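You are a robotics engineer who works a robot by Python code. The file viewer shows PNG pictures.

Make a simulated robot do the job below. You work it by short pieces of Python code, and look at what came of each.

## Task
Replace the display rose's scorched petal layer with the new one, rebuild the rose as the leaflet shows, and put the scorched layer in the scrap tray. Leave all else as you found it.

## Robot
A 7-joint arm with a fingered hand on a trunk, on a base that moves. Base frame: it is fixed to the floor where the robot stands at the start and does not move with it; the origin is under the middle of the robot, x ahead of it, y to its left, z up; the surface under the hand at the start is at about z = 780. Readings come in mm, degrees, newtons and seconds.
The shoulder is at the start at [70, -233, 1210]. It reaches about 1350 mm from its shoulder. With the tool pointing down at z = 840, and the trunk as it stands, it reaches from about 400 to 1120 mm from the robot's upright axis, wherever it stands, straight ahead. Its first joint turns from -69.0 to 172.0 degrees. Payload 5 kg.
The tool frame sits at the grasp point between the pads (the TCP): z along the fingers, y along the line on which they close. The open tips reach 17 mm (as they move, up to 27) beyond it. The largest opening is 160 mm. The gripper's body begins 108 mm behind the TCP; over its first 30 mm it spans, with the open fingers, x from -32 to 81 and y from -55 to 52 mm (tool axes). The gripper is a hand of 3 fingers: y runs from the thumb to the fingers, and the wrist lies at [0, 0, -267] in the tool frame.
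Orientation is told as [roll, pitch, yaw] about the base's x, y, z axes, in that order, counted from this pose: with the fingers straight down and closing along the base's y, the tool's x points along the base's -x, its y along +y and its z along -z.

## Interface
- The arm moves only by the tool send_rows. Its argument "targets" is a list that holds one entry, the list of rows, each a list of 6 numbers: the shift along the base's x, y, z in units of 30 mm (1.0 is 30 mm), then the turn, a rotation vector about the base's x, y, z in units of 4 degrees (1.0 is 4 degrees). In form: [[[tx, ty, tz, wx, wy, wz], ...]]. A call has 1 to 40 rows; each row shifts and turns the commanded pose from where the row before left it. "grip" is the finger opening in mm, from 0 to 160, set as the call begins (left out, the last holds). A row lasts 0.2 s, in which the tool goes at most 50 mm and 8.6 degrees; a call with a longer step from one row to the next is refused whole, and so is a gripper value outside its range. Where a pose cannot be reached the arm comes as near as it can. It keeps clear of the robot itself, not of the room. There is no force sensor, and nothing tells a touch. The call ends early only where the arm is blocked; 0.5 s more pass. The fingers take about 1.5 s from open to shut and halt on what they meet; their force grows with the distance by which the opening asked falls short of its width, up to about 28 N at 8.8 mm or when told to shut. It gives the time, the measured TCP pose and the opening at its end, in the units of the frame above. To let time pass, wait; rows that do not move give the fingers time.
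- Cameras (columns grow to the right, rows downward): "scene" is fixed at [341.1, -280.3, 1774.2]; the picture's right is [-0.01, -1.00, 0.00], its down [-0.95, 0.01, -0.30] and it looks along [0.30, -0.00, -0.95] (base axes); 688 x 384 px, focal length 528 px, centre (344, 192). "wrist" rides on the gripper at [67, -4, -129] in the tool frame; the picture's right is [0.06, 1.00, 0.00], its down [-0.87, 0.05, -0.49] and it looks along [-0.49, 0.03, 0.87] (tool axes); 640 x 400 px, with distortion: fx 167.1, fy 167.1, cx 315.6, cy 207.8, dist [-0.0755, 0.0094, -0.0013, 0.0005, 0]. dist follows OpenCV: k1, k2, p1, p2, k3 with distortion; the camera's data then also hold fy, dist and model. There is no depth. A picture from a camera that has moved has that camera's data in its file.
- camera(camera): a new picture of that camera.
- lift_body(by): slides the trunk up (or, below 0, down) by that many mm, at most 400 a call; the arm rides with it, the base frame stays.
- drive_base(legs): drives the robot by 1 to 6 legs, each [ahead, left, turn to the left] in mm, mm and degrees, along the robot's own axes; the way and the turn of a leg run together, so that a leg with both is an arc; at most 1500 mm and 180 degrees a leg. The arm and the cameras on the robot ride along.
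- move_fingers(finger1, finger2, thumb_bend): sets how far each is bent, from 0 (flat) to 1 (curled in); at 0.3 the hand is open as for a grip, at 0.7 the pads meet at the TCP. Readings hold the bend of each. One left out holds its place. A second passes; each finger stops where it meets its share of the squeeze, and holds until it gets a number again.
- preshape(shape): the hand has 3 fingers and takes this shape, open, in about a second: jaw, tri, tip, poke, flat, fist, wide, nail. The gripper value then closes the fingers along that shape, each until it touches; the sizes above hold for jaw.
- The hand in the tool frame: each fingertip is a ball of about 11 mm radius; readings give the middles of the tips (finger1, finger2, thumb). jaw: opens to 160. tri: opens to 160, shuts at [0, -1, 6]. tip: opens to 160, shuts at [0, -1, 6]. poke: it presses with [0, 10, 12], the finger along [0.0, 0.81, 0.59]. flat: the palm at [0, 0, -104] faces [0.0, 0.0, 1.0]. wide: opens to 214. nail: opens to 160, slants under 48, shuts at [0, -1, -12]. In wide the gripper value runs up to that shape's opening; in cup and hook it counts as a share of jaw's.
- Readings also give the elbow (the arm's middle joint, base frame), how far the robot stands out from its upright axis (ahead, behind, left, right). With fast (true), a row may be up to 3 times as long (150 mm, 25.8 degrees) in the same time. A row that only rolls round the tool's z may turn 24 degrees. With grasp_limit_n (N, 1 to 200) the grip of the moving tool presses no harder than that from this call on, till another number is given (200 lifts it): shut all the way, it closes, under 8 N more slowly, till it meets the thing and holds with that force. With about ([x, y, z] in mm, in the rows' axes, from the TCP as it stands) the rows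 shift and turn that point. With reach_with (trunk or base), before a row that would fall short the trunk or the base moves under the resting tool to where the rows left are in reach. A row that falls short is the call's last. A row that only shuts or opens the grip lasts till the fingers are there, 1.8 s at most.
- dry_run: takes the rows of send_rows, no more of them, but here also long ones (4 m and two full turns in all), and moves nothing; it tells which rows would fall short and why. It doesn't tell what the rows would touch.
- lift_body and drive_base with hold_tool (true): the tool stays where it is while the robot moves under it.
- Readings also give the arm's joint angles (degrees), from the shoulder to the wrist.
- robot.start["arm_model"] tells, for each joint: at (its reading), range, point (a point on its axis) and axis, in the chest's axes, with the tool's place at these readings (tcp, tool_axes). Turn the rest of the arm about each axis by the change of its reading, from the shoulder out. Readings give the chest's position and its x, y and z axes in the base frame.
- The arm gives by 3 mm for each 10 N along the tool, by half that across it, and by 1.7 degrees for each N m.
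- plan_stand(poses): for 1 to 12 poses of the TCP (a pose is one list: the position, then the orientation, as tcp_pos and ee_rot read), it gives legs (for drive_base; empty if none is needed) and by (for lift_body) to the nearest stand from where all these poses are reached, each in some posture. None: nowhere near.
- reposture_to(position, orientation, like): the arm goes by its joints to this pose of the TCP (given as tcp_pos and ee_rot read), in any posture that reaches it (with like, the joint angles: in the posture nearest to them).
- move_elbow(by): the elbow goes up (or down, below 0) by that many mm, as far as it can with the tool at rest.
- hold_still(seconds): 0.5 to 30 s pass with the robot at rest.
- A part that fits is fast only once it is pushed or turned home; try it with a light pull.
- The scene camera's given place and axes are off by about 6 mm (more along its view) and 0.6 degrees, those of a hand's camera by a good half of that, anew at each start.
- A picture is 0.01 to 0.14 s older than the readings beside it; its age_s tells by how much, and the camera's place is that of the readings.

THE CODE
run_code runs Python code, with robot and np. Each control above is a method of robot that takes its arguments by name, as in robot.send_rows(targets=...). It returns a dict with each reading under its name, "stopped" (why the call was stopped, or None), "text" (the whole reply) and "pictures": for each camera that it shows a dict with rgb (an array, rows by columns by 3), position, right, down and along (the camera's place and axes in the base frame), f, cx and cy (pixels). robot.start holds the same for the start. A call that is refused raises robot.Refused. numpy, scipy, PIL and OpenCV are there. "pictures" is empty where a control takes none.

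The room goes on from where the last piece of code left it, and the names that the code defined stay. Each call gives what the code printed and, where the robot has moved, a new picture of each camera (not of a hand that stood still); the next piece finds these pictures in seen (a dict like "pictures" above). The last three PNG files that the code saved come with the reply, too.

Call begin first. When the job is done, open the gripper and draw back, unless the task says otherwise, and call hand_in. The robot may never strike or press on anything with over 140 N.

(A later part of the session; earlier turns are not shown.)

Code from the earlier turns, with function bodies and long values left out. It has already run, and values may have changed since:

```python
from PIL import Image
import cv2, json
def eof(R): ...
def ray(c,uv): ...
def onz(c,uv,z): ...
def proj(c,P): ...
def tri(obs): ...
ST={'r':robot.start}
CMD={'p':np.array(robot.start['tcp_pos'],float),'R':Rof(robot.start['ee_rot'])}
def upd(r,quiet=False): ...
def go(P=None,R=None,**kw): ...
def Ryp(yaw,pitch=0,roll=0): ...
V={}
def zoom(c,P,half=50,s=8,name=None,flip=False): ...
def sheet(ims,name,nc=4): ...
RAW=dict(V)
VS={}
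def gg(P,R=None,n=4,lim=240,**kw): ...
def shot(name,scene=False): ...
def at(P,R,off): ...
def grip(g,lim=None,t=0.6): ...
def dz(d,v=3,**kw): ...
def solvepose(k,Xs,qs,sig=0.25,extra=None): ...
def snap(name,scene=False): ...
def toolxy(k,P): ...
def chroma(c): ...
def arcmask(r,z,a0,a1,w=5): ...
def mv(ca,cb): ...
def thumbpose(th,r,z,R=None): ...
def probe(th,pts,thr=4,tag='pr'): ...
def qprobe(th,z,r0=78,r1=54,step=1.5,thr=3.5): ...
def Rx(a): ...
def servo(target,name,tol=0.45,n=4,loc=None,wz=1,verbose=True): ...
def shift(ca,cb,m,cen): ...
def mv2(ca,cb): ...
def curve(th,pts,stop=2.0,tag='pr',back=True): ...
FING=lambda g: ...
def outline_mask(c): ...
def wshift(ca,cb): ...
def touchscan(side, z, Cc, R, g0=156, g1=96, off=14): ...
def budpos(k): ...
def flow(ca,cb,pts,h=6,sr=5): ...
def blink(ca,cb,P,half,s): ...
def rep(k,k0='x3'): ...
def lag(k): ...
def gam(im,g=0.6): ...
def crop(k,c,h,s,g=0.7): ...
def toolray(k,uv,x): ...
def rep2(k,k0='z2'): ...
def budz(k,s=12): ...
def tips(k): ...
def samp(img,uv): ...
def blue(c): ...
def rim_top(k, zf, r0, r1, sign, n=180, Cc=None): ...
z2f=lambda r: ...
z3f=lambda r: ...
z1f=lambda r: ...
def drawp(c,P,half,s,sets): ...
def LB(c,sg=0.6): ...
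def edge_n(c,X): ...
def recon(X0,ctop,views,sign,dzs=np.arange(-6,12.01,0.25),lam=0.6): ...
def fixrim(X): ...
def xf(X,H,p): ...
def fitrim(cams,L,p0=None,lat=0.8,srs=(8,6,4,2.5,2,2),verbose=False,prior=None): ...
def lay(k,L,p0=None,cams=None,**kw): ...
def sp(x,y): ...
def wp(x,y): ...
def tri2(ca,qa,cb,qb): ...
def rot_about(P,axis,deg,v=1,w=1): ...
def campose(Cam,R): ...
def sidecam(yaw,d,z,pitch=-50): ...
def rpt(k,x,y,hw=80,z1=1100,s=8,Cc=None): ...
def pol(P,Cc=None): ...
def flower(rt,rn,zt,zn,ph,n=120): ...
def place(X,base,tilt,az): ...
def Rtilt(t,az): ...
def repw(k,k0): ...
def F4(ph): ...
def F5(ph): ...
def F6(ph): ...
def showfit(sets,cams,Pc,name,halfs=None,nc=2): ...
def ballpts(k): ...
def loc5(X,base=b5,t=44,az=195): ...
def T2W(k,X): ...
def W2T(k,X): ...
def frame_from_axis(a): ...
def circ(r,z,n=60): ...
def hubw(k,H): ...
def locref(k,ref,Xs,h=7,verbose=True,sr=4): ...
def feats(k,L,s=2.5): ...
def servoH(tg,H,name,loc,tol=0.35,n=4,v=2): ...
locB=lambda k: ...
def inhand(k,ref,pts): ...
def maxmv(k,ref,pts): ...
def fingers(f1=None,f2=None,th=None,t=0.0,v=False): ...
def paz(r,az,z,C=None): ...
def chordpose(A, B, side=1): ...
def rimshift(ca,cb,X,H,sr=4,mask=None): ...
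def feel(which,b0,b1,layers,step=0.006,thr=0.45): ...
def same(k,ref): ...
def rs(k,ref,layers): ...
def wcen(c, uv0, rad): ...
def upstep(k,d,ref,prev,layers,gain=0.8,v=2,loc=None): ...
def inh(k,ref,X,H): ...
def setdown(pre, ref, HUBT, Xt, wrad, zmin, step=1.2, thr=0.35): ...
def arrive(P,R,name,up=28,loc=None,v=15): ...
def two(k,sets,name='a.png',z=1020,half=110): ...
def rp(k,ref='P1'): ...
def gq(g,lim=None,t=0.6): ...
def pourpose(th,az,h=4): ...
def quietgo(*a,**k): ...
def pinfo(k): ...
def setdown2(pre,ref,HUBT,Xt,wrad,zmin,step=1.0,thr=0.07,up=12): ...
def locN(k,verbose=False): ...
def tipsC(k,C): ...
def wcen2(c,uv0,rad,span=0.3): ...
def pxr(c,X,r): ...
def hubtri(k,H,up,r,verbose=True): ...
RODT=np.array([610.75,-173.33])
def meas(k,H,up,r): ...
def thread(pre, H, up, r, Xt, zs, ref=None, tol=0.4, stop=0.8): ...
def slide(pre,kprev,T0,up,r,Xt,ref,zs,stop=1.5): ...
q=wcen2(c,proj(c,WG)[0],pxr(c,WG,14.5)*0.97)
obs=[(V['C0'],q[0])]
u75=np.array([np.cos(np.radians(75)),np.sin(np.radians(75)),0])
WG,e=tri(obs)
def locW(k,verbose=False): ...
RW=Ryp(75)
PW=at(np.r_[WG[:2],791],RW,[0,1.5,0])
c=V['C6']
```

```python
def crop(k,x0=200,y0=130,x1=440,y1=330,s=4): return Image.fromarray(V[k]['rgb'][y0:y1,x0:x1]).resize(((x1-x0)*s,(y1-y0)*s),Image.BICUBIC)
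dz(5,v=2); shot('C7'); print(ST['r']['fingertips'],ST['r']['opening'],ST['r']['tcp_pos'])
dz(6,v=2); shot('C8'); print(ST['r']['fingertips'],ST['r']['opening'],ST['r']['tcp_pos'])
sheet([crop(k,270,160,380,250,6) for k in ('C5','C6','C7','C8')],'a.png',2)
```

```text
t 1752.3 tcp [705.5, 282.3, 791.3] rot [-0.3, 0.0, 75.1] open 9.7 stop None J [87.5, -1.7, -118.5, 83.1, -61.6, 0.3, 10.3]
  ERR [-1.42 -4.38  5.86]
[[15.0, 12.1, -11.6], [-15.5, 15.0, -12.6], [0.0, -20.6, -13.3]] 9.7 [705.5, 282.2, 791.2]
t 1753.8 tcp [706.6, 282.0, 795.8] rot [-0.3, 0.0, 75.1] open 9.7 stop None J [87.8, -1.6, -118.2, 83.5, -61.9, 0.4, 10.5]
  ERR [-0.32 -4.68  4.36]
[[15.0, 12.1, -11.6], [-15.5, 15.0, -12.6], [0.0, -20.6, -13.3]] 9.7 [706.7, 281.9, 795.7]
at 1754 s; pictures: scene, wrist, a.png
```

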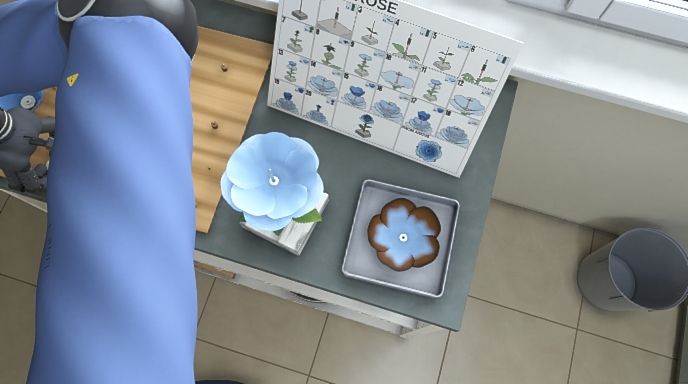

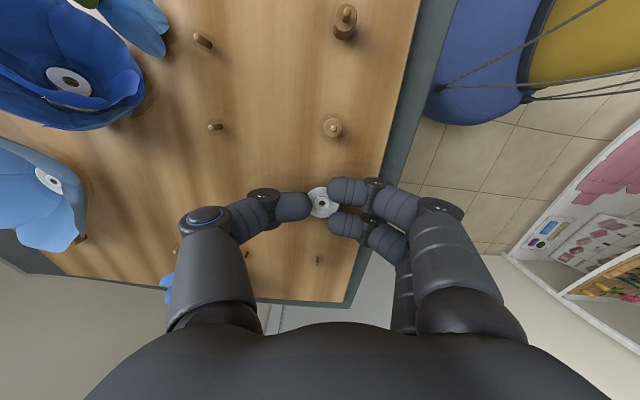

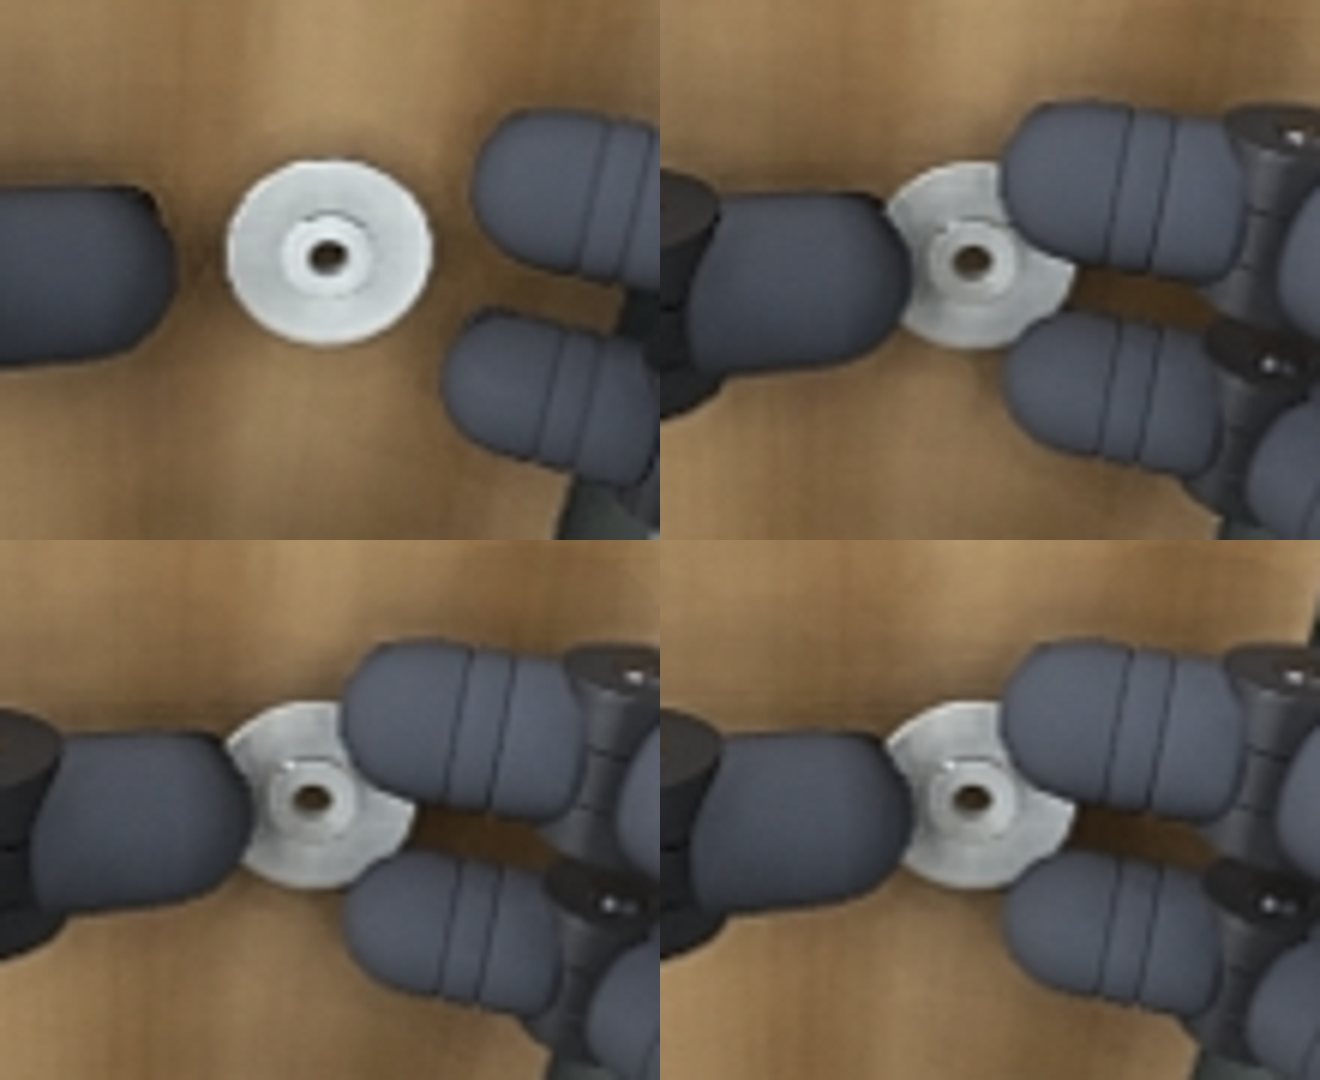

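```python
import inspect
dz(20,v=4); 
gg(np.r_[700,270,900],None,n=2,v=20)
gg(np.r_[680,200,1115],Ryp(135),n=4,v=25)
shot('C9',True); print(ST['r']['fingertips'],ST['r']['opening'],ST['r']['tcp_pos'])
sheet([crop(k,270,160,380,250,6) for k in ('C8','C9')],'a.png',2)
```

```text
t 1756.1 tcp [706.0, 280.8, 816.4] rot [-0.3, 0.0, 75.1] open 9.7 stop None J [89.8, -1.2, -117.7, 85.1, -62.5, 1.6, 11.6]
  ERR [-0.92 -5.88  4.96]
  ERR [-0.06 -5.24  5.08]
  ERR [ 0.2 -6.7  5.2]
t 1758.4 tcp [700.2, 263.3, 905.2] rot [-0.3, 0.0, 75.1] open 9.7 stop None J [95.1, 2.3, -113.8, 91.9, -66.4, 3.8, 14.2]
[409, 397, 471, 457, 448]
  ERR [-0.2  -6.2   4.95]
  ERR [-1.6 -4.9  6.3]
  ERR [-0.9  -5.8   4.75]
  ERR [-2.3 -5.8  4.8]
t 1762.5 tcp [677.7, 194.2, 1119.8] rot [0.2, -0.6, 135.4] open 10.0 stop None J [114.5, 10.6, -111.6, 105.6, -67.1, 18.9, -41.3]
[556, 547, 521, 484, 388]
[[14.7, 11.4, -11.2], [-15.5, 15.0, -12.6], [0.6, -20.3, -13.8]] 10.0 [677.5, 194.7, 1121.2]
at 1763 s; pictures: scene, wrist, a.png
```

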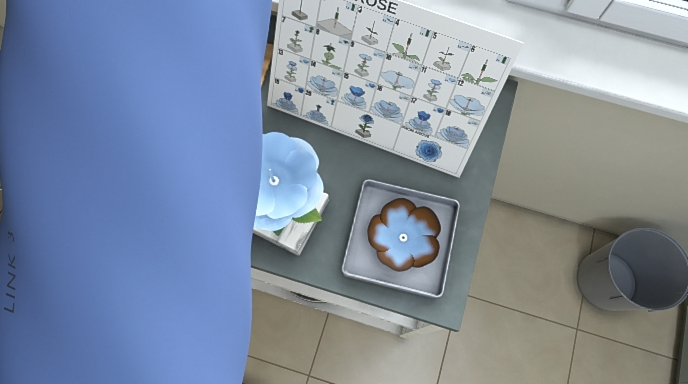

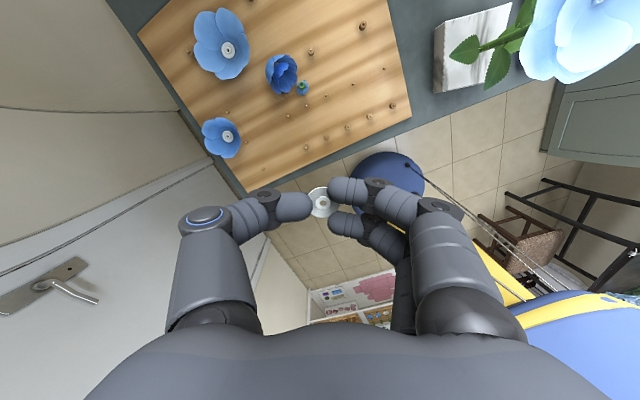

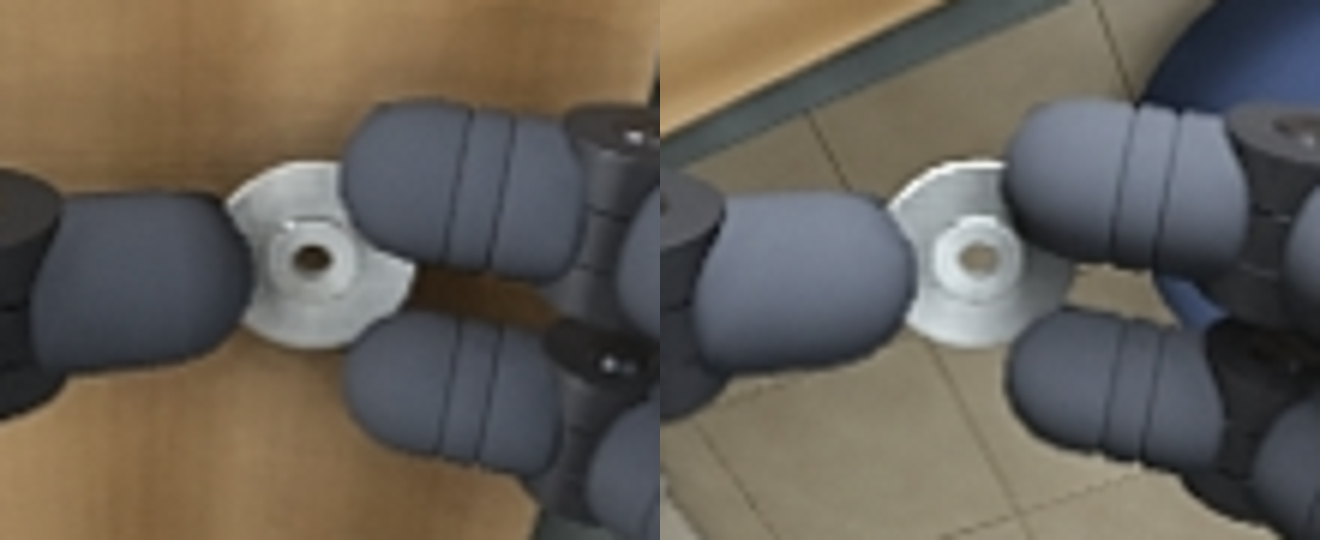

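```python
CMD['p']=CMD['p']+np.array([-1,-5.7,5.1])
gg(np.r_[RODT,1115],Ryp(195),n=5,v=25)
go(np.r_[RODT,1058],None,v=8)
shot('D0',True); print(lag('D0'),eof(V['D0']['R']))
tipP=np.r_[RODT,1034.3]
def scrop(k,P,h=22,s=15):
    u=proj(VS[k],P)[0]; x0,y0=int(u[0])-h,int(u[1])-h
    return Image.fromarray(VS[k]['rgb'][y0:y0+2*h,x0:x0+2*h]).resize((2*h*s,2*h*s),Image.BICUBIC),(x0,y0)
im,o=scrop('D0',T2W('D0',[0,0,-6])[0]); print(o)
sheet([crop('D0',270,150,380,260,6),im],'a.png',2)
```

```text
ERR [0.15 1.83 2.22]
  ERR [-1.75  1.68 -0.84]
t 1768.4 tcp [611.2, -172.6, 1113.5] rot [0.0, -0.5, -165.0] open 9.4 stop None J [126.2, 46.0, -127.9, 126.7, -67.9, 13.6, -120.2]
[626, 446, 354, 299, 87]
t 1770.5 tcp [611.3, -172.4, 1057.4] rot [0.2, -0.5, -165.1] open 9.4 stop None J [118.7, 46.8, -125.8, 126.1, -68.2, 7.6, -120.6]
[ 610.65 -170.94 1057.53] [   0.13   -0.58 -165.1 ]
(243, 141)
at 1771 s; pictures: scene, wrist, a.png
```

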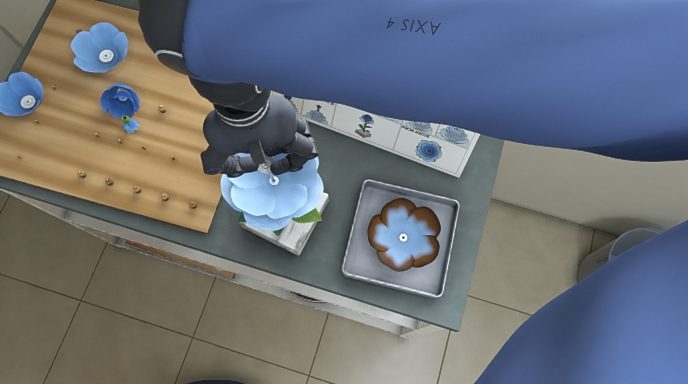

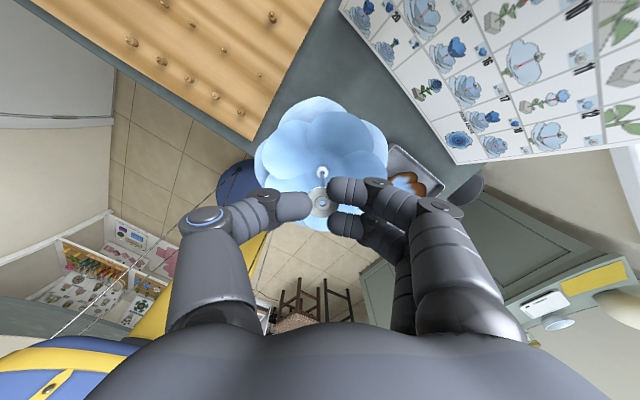

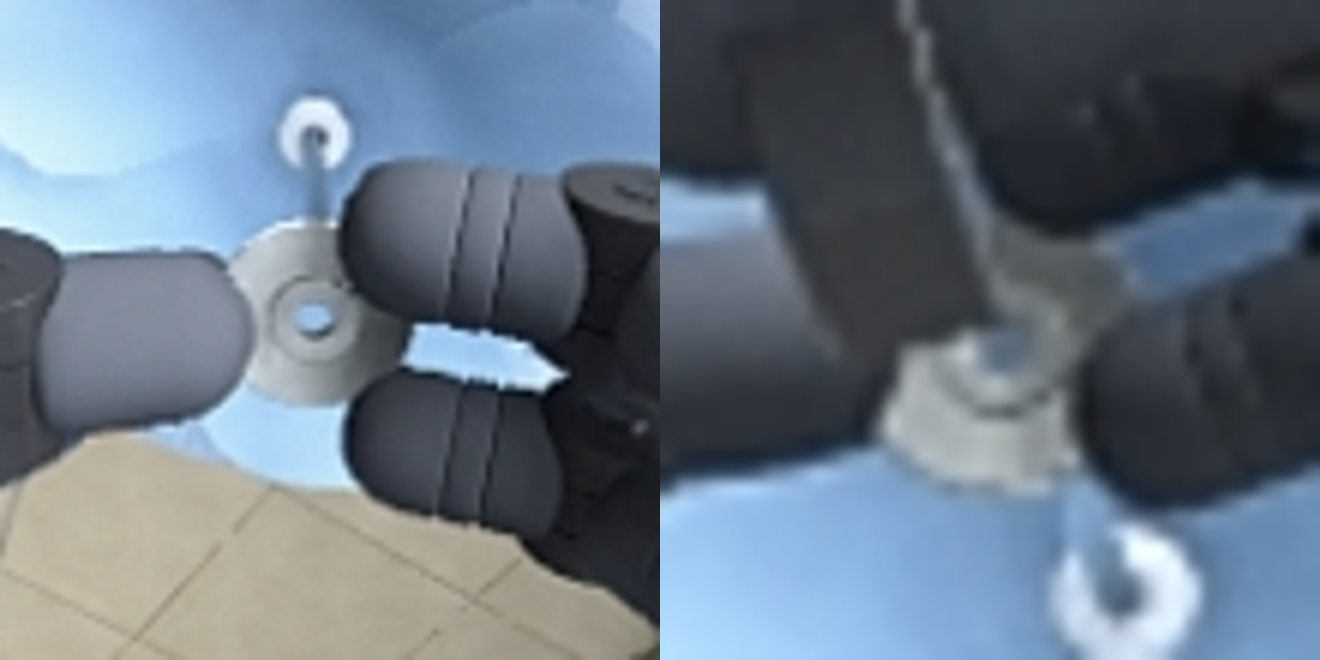

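```python
def bluec(c,uv,rad):
    x0,y0=np.round(uv).astype(int); R_=int(rad)+1
    P=c['rgb'][y0-R_:y0+R_+1,x0-R_:x0+R_+1].astype(float); w=P[...,2]-P[...,0]
    yy,xx=np.mgrid[-R_:R_+1,-R_:R_+1]; m=np.hypot(xx+x0-uv[0],yy+y0-uv[1])<=rad
    w=np.clip(w-np.percentile(w[m],35),0,None)*m
    return np.array([x0+(w*xx).sum()/w.sum(),y0+(w*yy).sum()/w.sum()])
a=bluec(V['D0'],(322,202.7),6); b=bluec(VS['D0'],(265.2,163.8),3.3); print(a,b)
P,e=tri([(V['D0'],a),(VS['D0'],b)]); print(P,e,W2T('D0',P))
P,e=tri([(V['D0'],np.array([322,202.67])),(VS['D0'],np.array([265.23,163.83]))]); print(P,e,W2T('D0',P))
print(proj(V['D0'],np.r_[RODT,985.3]),proj(VS['D0'],np.r_[RODT,985.3]))
print(hubtri('D0',W2T('D0',np.r_[RODT,977.9])[0],7.4,7.5))
```

```text
[321.73 202.26] [265.46 164.03]
[ 609.44 -171.3  1063.32] [0.0, 0.0] [[-1.32  0.06 -5.77]]
[ 609.51 -171.28 1064.2 ] [0.2, 0.2] [[-1.26  0.05 -6.66]]
[[321.76 172.25]] [[273.41 180.27]]
D0 tri [ 611.03 -173.45  985.66] [0.0, 0.0] tool [ 0.52  2.35 79.27] px [321.94 172.16] [11.79 44.  ] [ 9.4 44. ]
[ 0.52  2.35 79.27]
at 1771 s; pictures: none, as the robot has not moved
```

```python
HW=np.array([-1.3,0.05,-6.0])
def wpos(k): return T2W(k,HW)[0]
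def wshift(k,ref):
    # image shift of the washer's boss in the wrist picture
    A=V[ref]['rgb'][...,0].astype(np.float32); B=V[k]['rgb'][...,0].astype(np.float32)
    qa=wcen2(V[ref],(322,202.3),7.3,0.25)[0]; 
    return None
def wserv(k,z,tol=0.4,n=5):
    for it in range(n):
        shot(k,True); lag(k); e=np.r_[RODT,z]-wpos(k)
        if (np.abs(e[:2]).max()<tol and abs(e[2])<0.9) or it==n-1: break
        quietgo(CMD['p']+e*0.9,None,v=3)
    print(k,wpos(k)-np.r_[RODT,0],it)
wserv('D1',1040)
def pair(k):
    im,o=scrop(k,wpos(k),14,16); return [crop(k,294,174,350,230,8),im]
sheet(pair('D0')+pair('D1'),'a.png',2)
print(proj(V['D1'],tipP),proj(VS['D1'],tipP))
```

```text
D1 [   0.31   -0.3  1040.16] 2
[[321.06 199.39]] [[269.48 169.9 ]]
at 1776 s; pictures: scene, wrist, a.png
```

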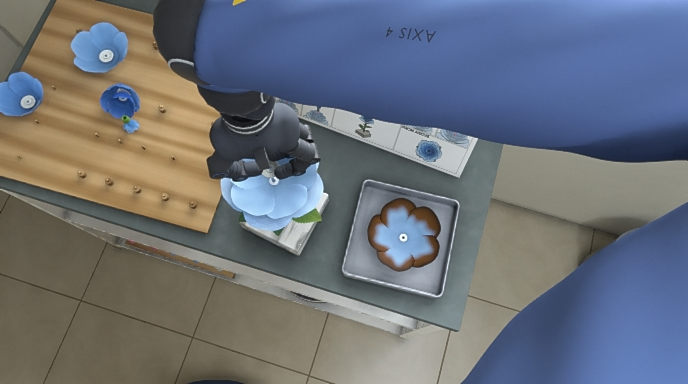

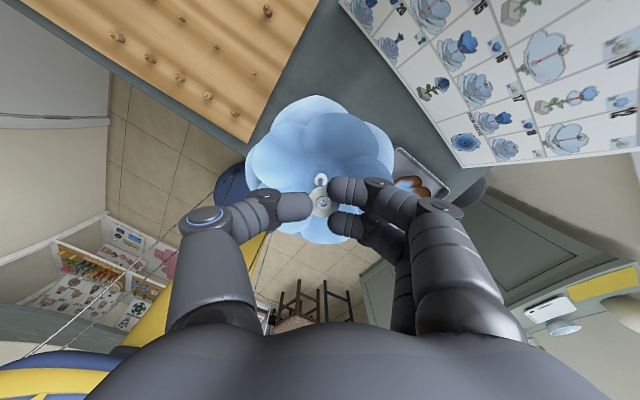

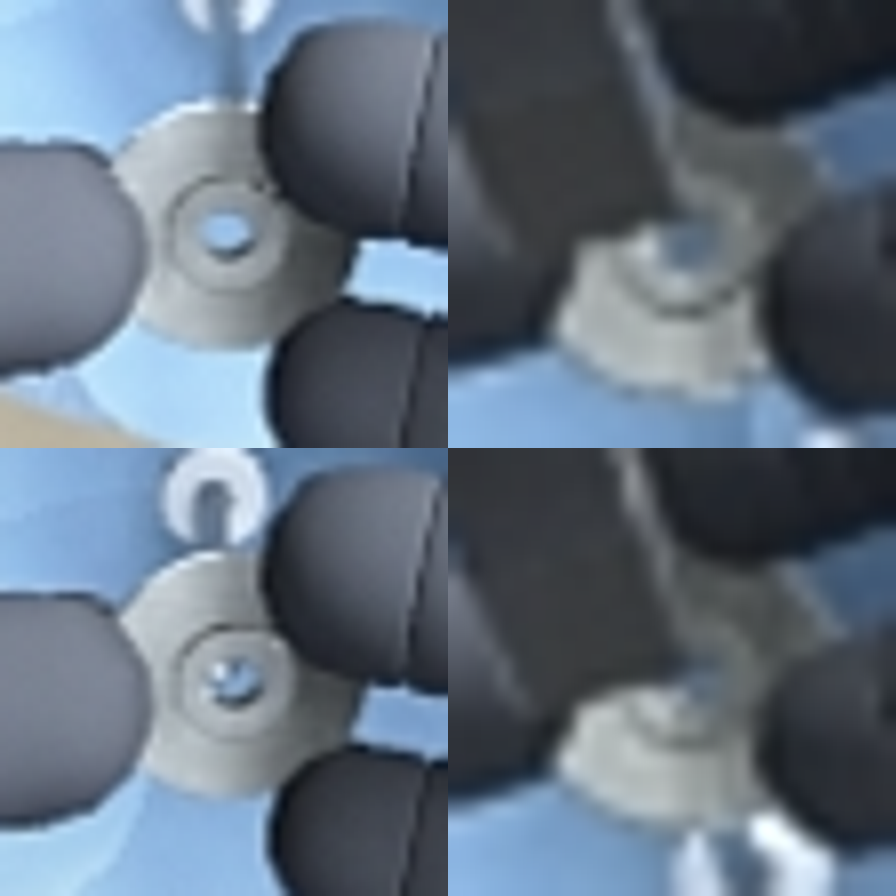

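```python
def boss(k,uv0=(322.5,202.3)):
    # dark ring round the boss
    I=cv2.GaussianBlur(V[k]['rgb'].astype(np.float32).mean(2),(0,0),0.4); uv=np.array(uv0,float); a=np.radians(np.r_[95:300:6]); D=np.c_[np.cos(a),np.sin(a)]
    best=None
    for dx in np.arange(-3,3.01,0.1):
        for dy in np.arange(-3,3.01,0.1):
            c=uv+[dx,dy]; f=lambda r: samp(I,c+D*r*np.array([1,0.93])).mean()
            s=f(6.0)+f(9.0)-2*f(7.5)
            if best is None or s>best[0]: best=(s,c)
    return best[1],best[0]
for k in ('C9','D0','D1'): print(k,boss(k))
HW=np.array([-1.3,0.85,-6.0]); b0=boss('D1')[0]
ims=[]
for i,z in enumerate([1038,1036,1034]):
    e=np.r_[RODT,z]-wpos('D%d'%(i+1)); quietgo(CMD['p']+e*[0.8,0.8,1],None,v=1.5); k='D%d'%(i+2); shot(k,True); lag(k); b=boss(k); print(k,wpos(k)-np.r_[RODT,0],b,ST['r']['opening']); ims+=pair(k)
    if np.abs(b[0]-b0).max()>1.3: print('STOP');break
sheet(ims,'a.png',2)
```

```text
C9 (array([321.7, 201.8]), np.float32(32.100494))
D0 (array([322. , 202.7]), np.float32(39.107697))
D1 (array([322.9, 202.8]), np.float32(49.52182))
D2 [  -0.12   -0.4  1037.66] (array([322.7, 202.8]), np.float32(55.52832)) 10.0
D3 [  -0.04   -0.23 1036.25] (array([322.2, 202.9]), np.float32(54.76346)) 10.0
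D4 [   0.02   -0.12 1034.63] (array([322.3, 202.9]), np.float32(56.30002)) 10.3
at 1780 s; pictures: scene, wrist, a.png
```

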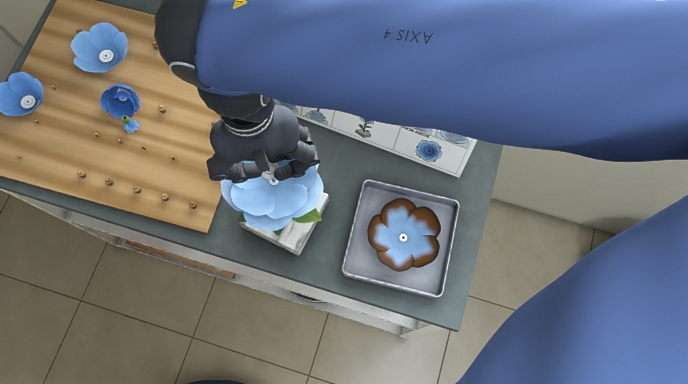

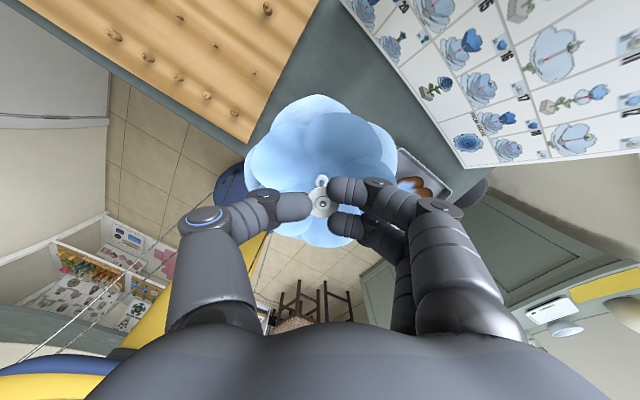

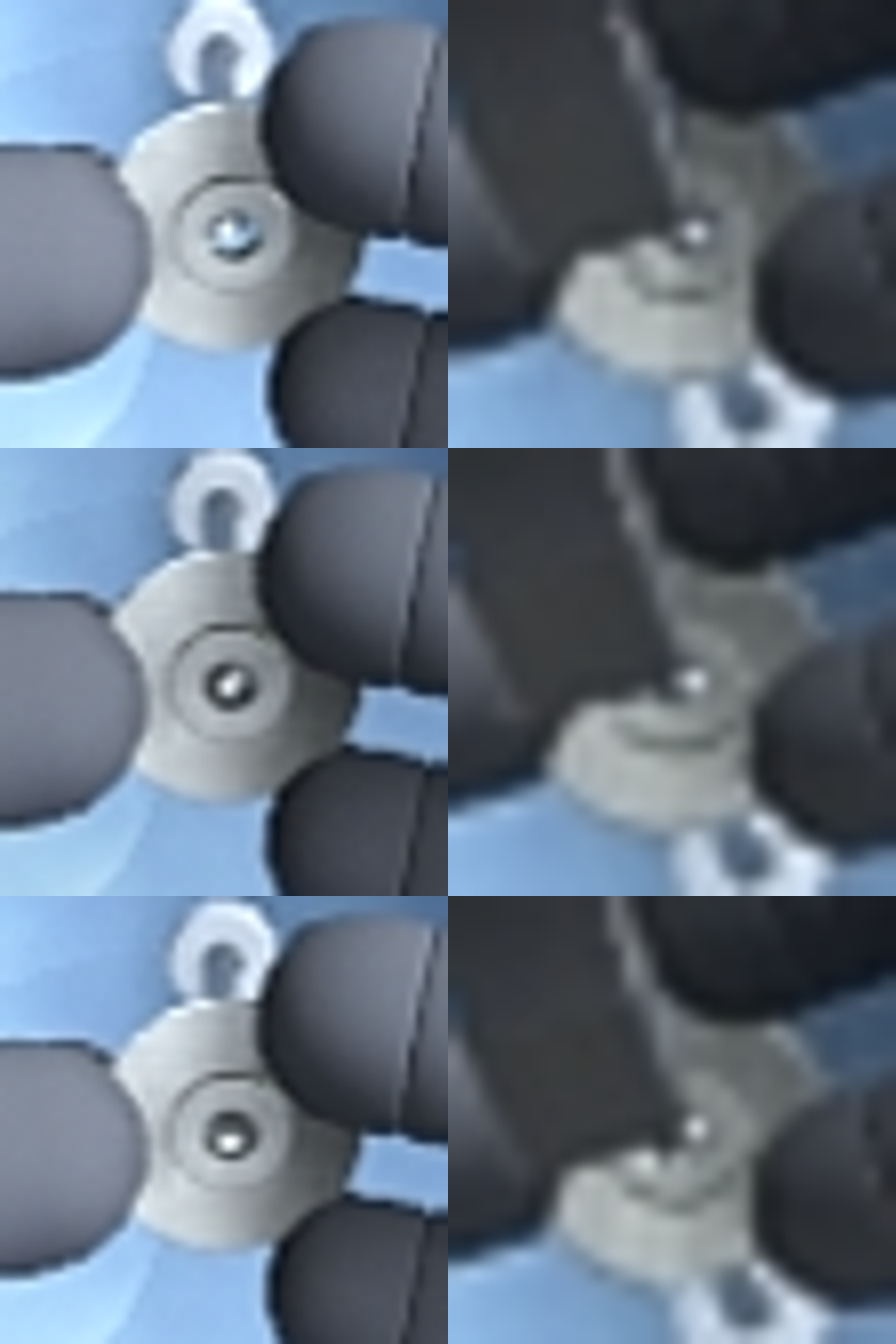

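```python
def tray(k,uv,x):
    c=V[k]; d=ray(c,np.array(uv,float)); d=np.ravel(d)[-3:]; p0=W2T(k,c['position'])[0]; p1=W2T(k,np.array(c['position'])+d*100)[0]; t=(x-p0[0])/(p1[0]-p0[0]); return p0+t*(p1-p0)
print(tray('D4',(376,182),26),tray('D4',(263,193),13),tray('D4',(203,217),15),tray('D4',(440,206),27))
HW=np.array([-1.3,0.5,-6.0]); b0=boss('D4')[0]; ims=[]; kp='D4'
for i,z in enumerate([1032,1029,1024,1018,1012]):
    e=np.r_[RODT,z]-wpos(kp); quietgo(CMD['p']+e*[0.8,0.8,1],None,v=2); k='E%d'%i; shot(k,True); lag(k); b=boss(k); print(k,wpos(k)-np.r_[RODT,0],b,ST['r']['opening']); ims+=pair(k)[:1]; kp=k
    if np.abs(b[0]-b0).max()>1.5: print('STOP');break
sheet(ims,'a.png',3)
```

```text
[ 26.    35.02 -23.49] [ 13.   -43.41 -23.76] [ 15.   -64.97 -60.67] [ 27.    59.69 -56.6 ]
E0 [   0.03    0.9  1031.97] (array([322.6, 202.9]), np.float32(44.54657)) 9.6
E1 [  -0.19    0.35 1028.63] (array([322.5, 202.8]), np.float32(47.540558)) 9.6
E2 [   0.03    0.16 1024.45] (array([322.4, 202.8]), np.float32(34.860077)) 9.8
E3 [  -0.14   -0.2  1018.57] (array([322.5, 202.8]), np.float32(36.89987)) 9.3
E4 [   0.02    0.06 1010.84] (array([322.4, 202.8]), np.float32(36.689682)) 9.2
at 1788 s; pictures: scene, wrist, a.png
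```

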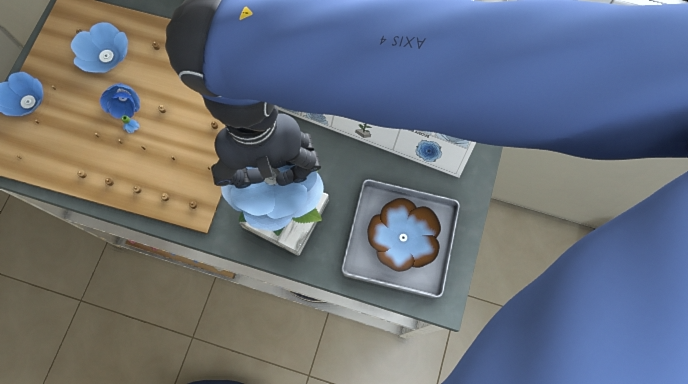

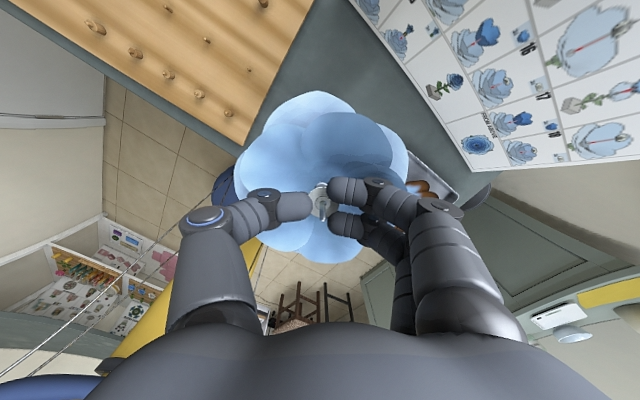

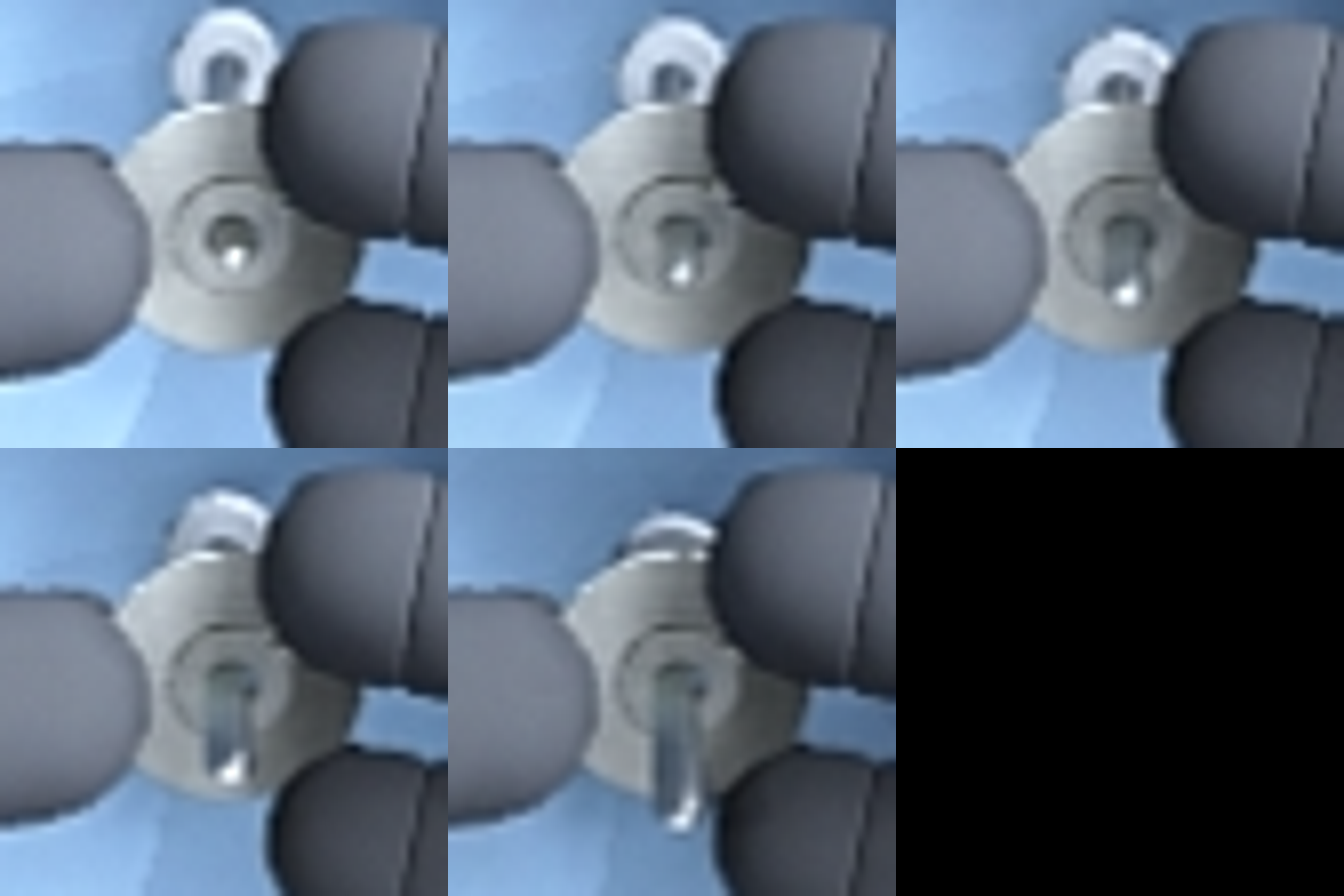

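```python
dz(-2,v=2)
grip(22,5,0.6); shot('E5',True)
grip(36,5,0.8); shot('E6',True)
sheet([crop(k,270,150,380,260,6) for k in ('E5','E6')],'a.png',2)
```

```text
t 1788.1 tcp [613.1, -173.1, 1003.8] rot [0.2, -0.5, -165.0] open 9.2 stop None J [113.6, 46.3, -127.4, 124.5, -65.4, 2.6, -121.7]
  ERR [0.41 2.7  1.16]
grip 22 -> 20.9 [0.7, 0.7, 0.55] [[15.0, 21.5, -11.6], [-15.0, 20.9, -12.7], [-0.5, -22.9, -13.4]] [613.5, -173.4, 1004.2] [0.2, -0.5, -165.0]
grip 36 -> 34.9 [0.66, 0.66, 0.51] [[15.3, 28.5, -12.1], [-14.3, 27.7, -12.4], [0.1, -29.8, -14.0]] [613.5, -173.4, 1004.2] [0.2, -0.5, -165.0]
at 1793 s; pictures: scene, wrist, a.png
```

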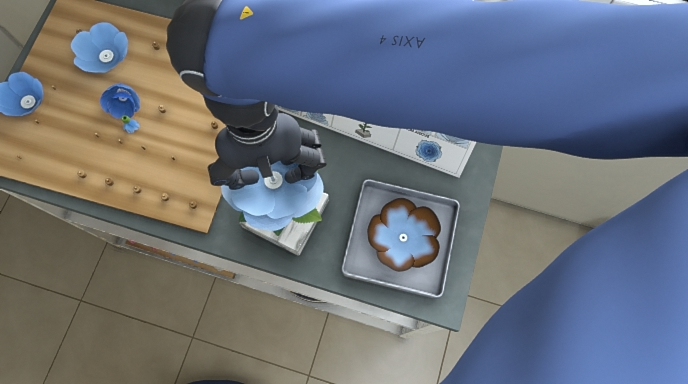

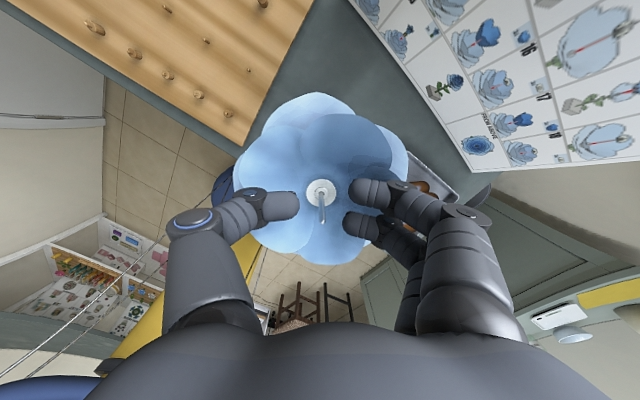

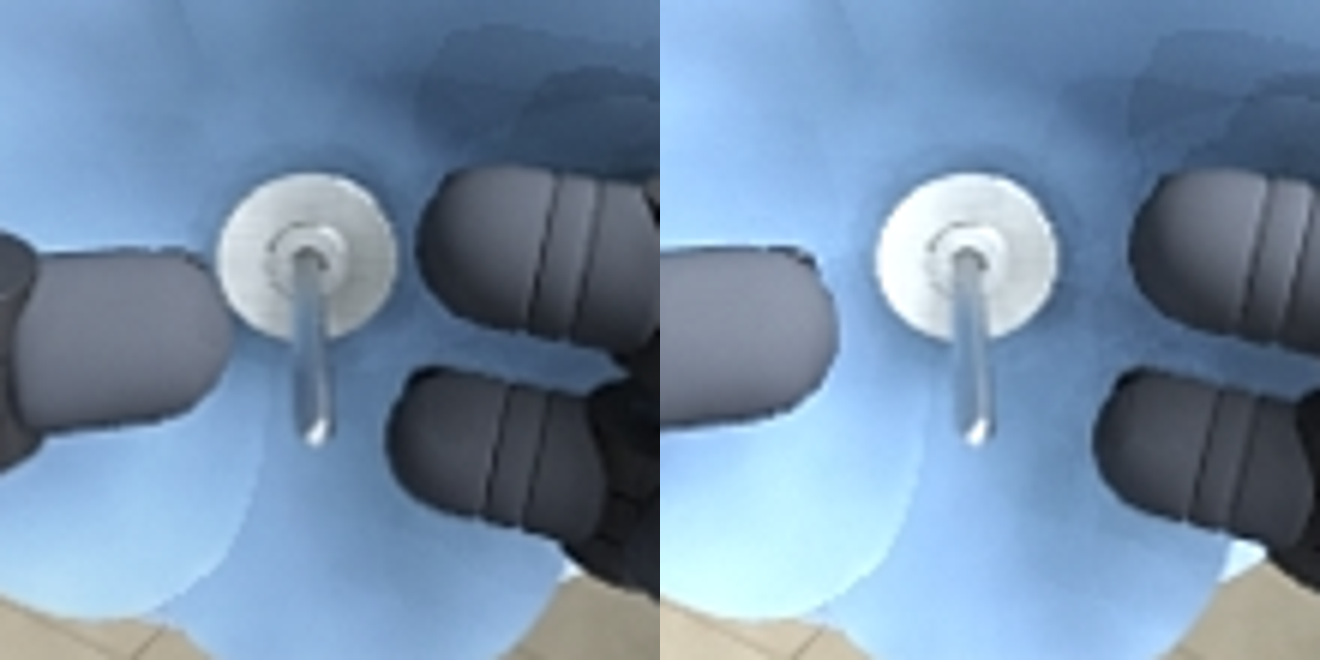

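```python
lag('E6'); print(hubtri('E6',W2T('E6',np.r_[RODT,977.9])[0],11.3,14.5))
dz(50,v=8); shot('E7',True); lag('E7'); print(hubtri('E7',W2T('E7',np.r_[RODT,977.9])[0],11.3,14.5))
dz(62,v=20)
r=upd(robot.preshape(shape='jaw'),True); grip(140,200)
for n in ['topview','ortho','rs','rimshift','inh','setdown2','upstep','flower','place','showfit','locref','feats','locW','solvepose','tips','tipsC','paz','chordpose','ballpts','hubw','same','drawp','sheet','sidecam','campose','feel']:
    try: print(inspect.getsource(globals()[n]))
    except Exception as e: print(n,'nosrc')
print([k for k in V.keys()][-150:])
```

```text
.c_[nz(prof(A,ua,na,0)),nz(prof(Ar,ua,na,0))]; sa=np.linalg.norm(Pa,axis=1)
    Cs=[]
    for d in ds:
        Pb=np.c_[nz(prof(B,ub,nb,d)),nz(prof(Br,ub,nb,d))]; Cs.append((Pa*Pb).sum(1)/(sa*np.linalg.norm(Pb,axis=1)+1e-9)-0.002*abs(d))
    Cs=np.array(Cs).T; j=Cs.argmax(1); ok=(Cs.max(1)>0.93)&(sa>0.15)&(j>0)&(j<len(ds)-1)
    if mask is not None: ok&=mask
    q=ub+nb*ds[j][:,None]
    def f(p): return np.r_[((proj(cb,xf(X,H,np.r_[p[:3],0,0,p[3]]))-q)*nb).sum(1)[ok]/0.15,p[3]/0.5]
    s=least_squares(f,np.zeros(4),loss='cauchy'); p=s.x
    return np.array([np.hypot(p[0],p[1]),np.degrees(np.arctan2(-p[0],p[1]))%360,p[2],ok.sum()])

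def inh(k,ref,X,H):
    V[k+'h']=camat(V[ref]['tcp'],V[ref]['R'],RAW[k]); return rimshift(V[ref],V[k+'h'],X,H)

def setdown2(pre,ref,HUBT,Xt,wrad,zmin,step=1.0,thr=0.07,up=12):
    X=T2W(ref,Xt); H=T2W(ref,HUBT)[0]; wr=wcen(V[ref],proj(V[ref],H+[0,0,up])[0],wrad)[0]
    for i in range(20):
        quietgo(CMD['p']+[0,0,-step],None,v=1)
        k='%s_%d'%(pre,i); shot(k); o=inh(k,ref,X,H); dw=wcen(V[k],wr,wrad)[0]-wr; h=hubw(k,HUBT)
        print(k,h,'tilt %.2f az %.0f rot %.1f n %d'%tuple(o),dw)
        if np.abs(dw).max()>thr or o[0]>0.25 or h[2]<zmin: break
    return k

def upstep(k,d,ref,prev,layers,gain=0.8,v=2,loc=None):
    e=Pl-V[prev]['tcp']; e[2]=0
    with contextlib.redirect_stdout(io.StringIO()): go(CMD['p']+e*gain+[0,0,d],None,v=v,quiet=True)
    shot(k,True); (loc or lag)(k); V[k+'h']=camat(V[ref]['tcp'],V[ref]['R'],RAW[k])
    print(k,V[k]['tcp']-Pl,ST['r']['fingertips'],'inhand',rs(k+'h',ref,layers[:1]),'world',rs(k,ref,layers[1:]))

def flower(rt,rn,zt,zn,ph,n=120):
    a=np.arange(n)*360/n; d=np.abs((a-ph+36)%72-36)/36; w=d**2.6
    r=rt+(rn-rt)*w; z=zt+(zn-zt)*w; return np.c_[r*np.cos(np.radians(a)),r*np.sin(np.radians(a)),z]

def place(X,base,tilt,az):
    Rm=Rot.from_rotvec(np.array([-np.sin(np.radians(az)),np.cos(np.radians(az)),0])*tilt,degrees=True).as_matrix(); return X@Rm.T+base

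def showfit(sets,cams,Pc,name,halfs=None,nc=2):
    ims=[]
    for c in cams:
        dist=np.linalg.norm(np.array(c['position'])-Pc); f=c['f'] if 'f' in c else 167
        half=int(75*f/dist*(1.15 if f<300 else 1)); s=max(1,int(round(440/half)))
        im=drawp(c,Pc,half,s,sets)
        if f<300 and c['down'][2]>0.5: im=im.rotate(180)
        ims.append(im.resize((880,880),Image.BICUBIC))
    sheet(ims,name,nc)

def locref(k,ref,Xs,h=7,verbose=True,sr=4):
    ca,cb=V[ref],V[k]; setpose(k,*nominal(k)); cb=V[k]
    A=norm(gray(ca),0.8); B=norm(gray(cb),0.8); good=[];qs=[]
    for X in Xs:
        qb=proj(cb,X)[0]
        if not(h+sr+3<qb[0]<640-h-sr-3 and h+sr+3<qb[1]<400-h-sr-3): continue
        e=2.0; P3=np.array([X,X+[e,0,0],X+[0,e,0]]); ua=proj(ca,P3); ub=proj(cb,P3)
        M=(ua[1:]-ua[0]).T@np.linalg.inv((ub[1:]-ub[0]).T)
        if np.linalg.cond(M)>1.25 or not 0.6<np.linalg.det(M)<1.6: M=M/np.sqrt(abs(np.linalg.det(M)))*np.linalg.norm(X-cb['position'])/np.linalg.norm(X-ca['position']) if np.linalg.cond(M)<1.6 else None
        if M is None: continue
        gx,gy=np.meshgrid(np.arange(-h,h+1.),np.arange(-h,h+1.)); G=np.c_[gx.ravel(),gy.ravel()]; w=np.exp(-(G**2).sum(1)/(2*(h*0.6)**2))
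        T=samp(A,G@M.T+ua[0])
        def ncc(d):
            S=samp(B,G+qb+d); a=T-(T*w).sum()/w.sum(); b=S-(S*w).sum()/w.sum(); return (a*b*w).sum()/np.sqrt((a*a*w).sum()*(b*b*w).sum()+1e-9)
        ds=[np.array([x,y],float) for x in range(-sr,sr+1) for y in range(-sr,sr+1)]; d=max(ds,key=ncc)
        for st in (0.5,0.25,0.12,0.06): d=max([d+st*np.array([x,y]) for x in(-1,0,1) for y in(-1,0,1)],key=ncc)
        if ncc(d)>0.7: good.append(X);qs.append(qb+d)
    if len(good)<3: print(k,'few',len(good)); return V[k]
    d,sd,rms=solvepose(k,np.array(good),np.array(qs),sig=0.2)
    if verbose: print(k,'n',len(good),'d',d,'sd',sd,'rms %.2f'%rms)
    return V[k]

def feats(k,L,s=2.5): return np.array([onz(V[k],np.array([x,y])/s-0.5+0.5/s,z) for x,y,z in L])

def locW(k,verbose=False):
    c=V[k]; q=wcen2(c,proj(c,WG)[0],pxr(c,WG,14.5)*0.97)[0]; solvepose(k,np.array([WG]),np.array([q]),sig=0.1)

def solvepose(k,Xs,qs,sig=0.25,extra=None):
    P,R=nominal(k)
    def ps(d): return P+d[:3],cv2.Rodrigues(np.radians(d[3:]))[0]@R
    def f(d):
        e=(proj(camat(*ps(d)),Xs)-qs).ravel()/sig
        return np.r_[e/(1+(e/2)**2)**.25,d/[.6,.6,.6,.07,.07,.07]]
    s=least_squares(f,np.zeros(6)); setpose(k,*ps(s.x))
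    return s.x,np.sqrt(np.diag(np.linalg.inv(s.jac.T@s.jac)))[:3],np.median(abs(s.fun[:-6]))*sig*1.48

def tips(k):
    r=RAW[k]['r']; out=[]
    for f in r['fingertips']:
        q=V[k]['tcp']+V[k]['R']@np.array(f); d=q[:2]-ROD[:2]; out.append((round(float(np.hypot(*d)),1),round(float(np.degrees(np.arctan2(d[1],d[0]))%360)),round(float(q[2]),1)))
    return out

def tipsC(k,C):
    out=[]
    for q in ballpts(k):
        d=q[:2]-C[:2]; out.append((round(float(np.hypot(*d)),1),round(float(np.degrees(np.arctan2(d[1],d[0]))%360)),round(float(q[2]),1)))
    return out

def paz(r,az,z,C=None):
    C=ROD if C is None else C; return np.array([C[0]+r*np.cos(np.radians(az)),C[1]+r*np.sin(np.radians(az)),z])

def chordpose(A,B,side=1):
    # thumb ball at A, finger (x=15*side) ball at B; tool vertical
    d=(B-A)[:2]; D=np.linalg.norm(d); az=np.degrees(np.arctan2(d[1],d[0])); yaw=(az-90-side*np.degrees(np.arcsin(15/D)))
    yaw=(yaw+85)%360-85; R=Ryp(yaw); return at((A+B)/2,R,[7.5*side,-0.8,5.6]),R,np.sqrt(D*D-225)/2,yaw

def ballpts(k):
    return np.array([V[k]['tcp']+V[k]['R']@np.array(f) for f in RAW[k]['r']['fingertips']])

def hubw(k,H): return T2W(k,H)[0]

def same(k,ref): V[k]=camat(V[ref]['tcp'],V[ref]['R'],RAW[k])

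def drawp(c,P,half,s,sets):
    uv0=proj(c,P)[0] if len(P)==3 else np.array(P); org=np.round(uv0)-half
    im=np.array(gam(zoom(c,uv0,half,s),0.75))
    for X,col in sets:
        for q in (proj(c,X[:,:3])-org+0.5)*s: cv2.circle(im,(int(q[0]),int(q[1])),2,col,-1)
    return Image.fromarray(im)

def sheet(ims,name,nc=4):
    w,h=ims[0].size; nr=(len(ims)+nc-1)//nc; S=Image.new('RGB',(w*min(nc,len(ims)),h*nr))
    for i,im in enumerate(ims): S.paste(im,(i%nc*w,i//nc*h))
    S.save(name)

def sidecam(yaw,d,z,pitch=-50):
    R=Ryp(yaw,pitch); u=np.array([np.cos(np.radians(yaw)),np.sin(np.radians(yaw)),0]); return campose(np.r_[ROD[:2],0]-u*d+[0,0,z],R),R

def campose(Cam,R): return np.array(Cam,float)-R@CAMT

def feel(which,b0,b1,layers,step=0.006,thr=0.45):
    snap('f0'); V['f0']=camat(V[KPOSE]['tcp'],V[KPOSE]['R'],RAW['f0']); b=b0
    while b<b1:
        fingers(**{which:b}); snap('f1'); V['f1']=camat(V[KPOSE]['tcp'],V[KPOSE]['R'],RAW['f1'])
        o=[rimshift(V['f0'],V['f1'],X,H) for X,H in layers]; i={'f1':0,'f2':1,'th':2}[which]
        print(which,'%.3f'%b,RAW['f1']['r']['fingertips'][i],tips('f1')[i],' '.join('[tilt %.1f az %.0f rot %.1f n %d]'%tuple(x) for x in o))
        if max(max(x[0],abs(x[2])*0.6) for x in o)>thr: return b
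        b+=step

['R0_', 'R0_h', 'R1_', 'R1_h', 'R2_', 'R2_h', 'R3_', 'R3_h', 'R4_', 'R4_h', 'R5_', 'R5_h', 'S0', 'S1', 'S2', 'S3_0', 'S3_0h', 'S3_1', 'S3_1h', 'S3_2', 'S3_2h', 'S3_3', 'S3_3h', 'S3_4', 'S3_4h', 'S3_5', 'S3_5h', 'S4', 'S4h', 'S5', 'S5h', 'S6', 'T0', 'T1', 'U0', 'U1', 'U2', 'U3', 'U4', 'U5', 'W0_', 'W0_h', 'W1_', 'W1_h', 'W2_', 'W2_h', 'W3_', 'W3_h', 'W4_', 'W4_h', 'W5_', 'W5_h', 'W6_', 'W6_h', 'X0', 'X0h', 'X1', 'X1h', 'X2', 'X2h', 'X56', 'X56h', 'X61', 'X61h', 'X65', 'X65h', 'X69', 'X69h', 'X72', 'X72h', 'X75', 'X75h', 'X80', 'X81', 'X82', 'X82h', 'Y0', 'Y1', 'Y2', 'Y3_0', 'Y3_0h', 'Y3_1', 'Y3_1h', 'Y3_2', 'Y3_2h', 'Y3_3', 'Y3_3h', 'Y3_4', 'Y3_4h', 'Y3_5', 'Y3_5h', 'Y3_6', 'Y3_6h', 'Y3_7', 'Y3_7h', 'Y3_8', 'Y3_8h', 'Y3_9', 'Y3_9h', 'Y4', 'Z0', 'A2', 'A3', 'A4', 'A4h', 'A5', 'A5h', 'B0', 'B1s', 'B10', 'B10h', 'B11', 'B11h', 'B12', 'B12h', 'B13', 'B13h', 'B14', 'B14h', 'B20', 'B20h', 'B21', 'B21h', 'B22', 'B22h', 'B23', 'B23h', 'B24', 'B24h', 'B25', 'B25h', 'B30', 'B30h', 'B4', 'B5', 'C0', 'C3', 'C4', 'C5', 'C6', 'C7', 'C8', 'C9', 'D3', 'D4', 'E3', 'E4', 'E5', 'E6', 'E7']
at 1799 s; pictures: scene, wrist
```

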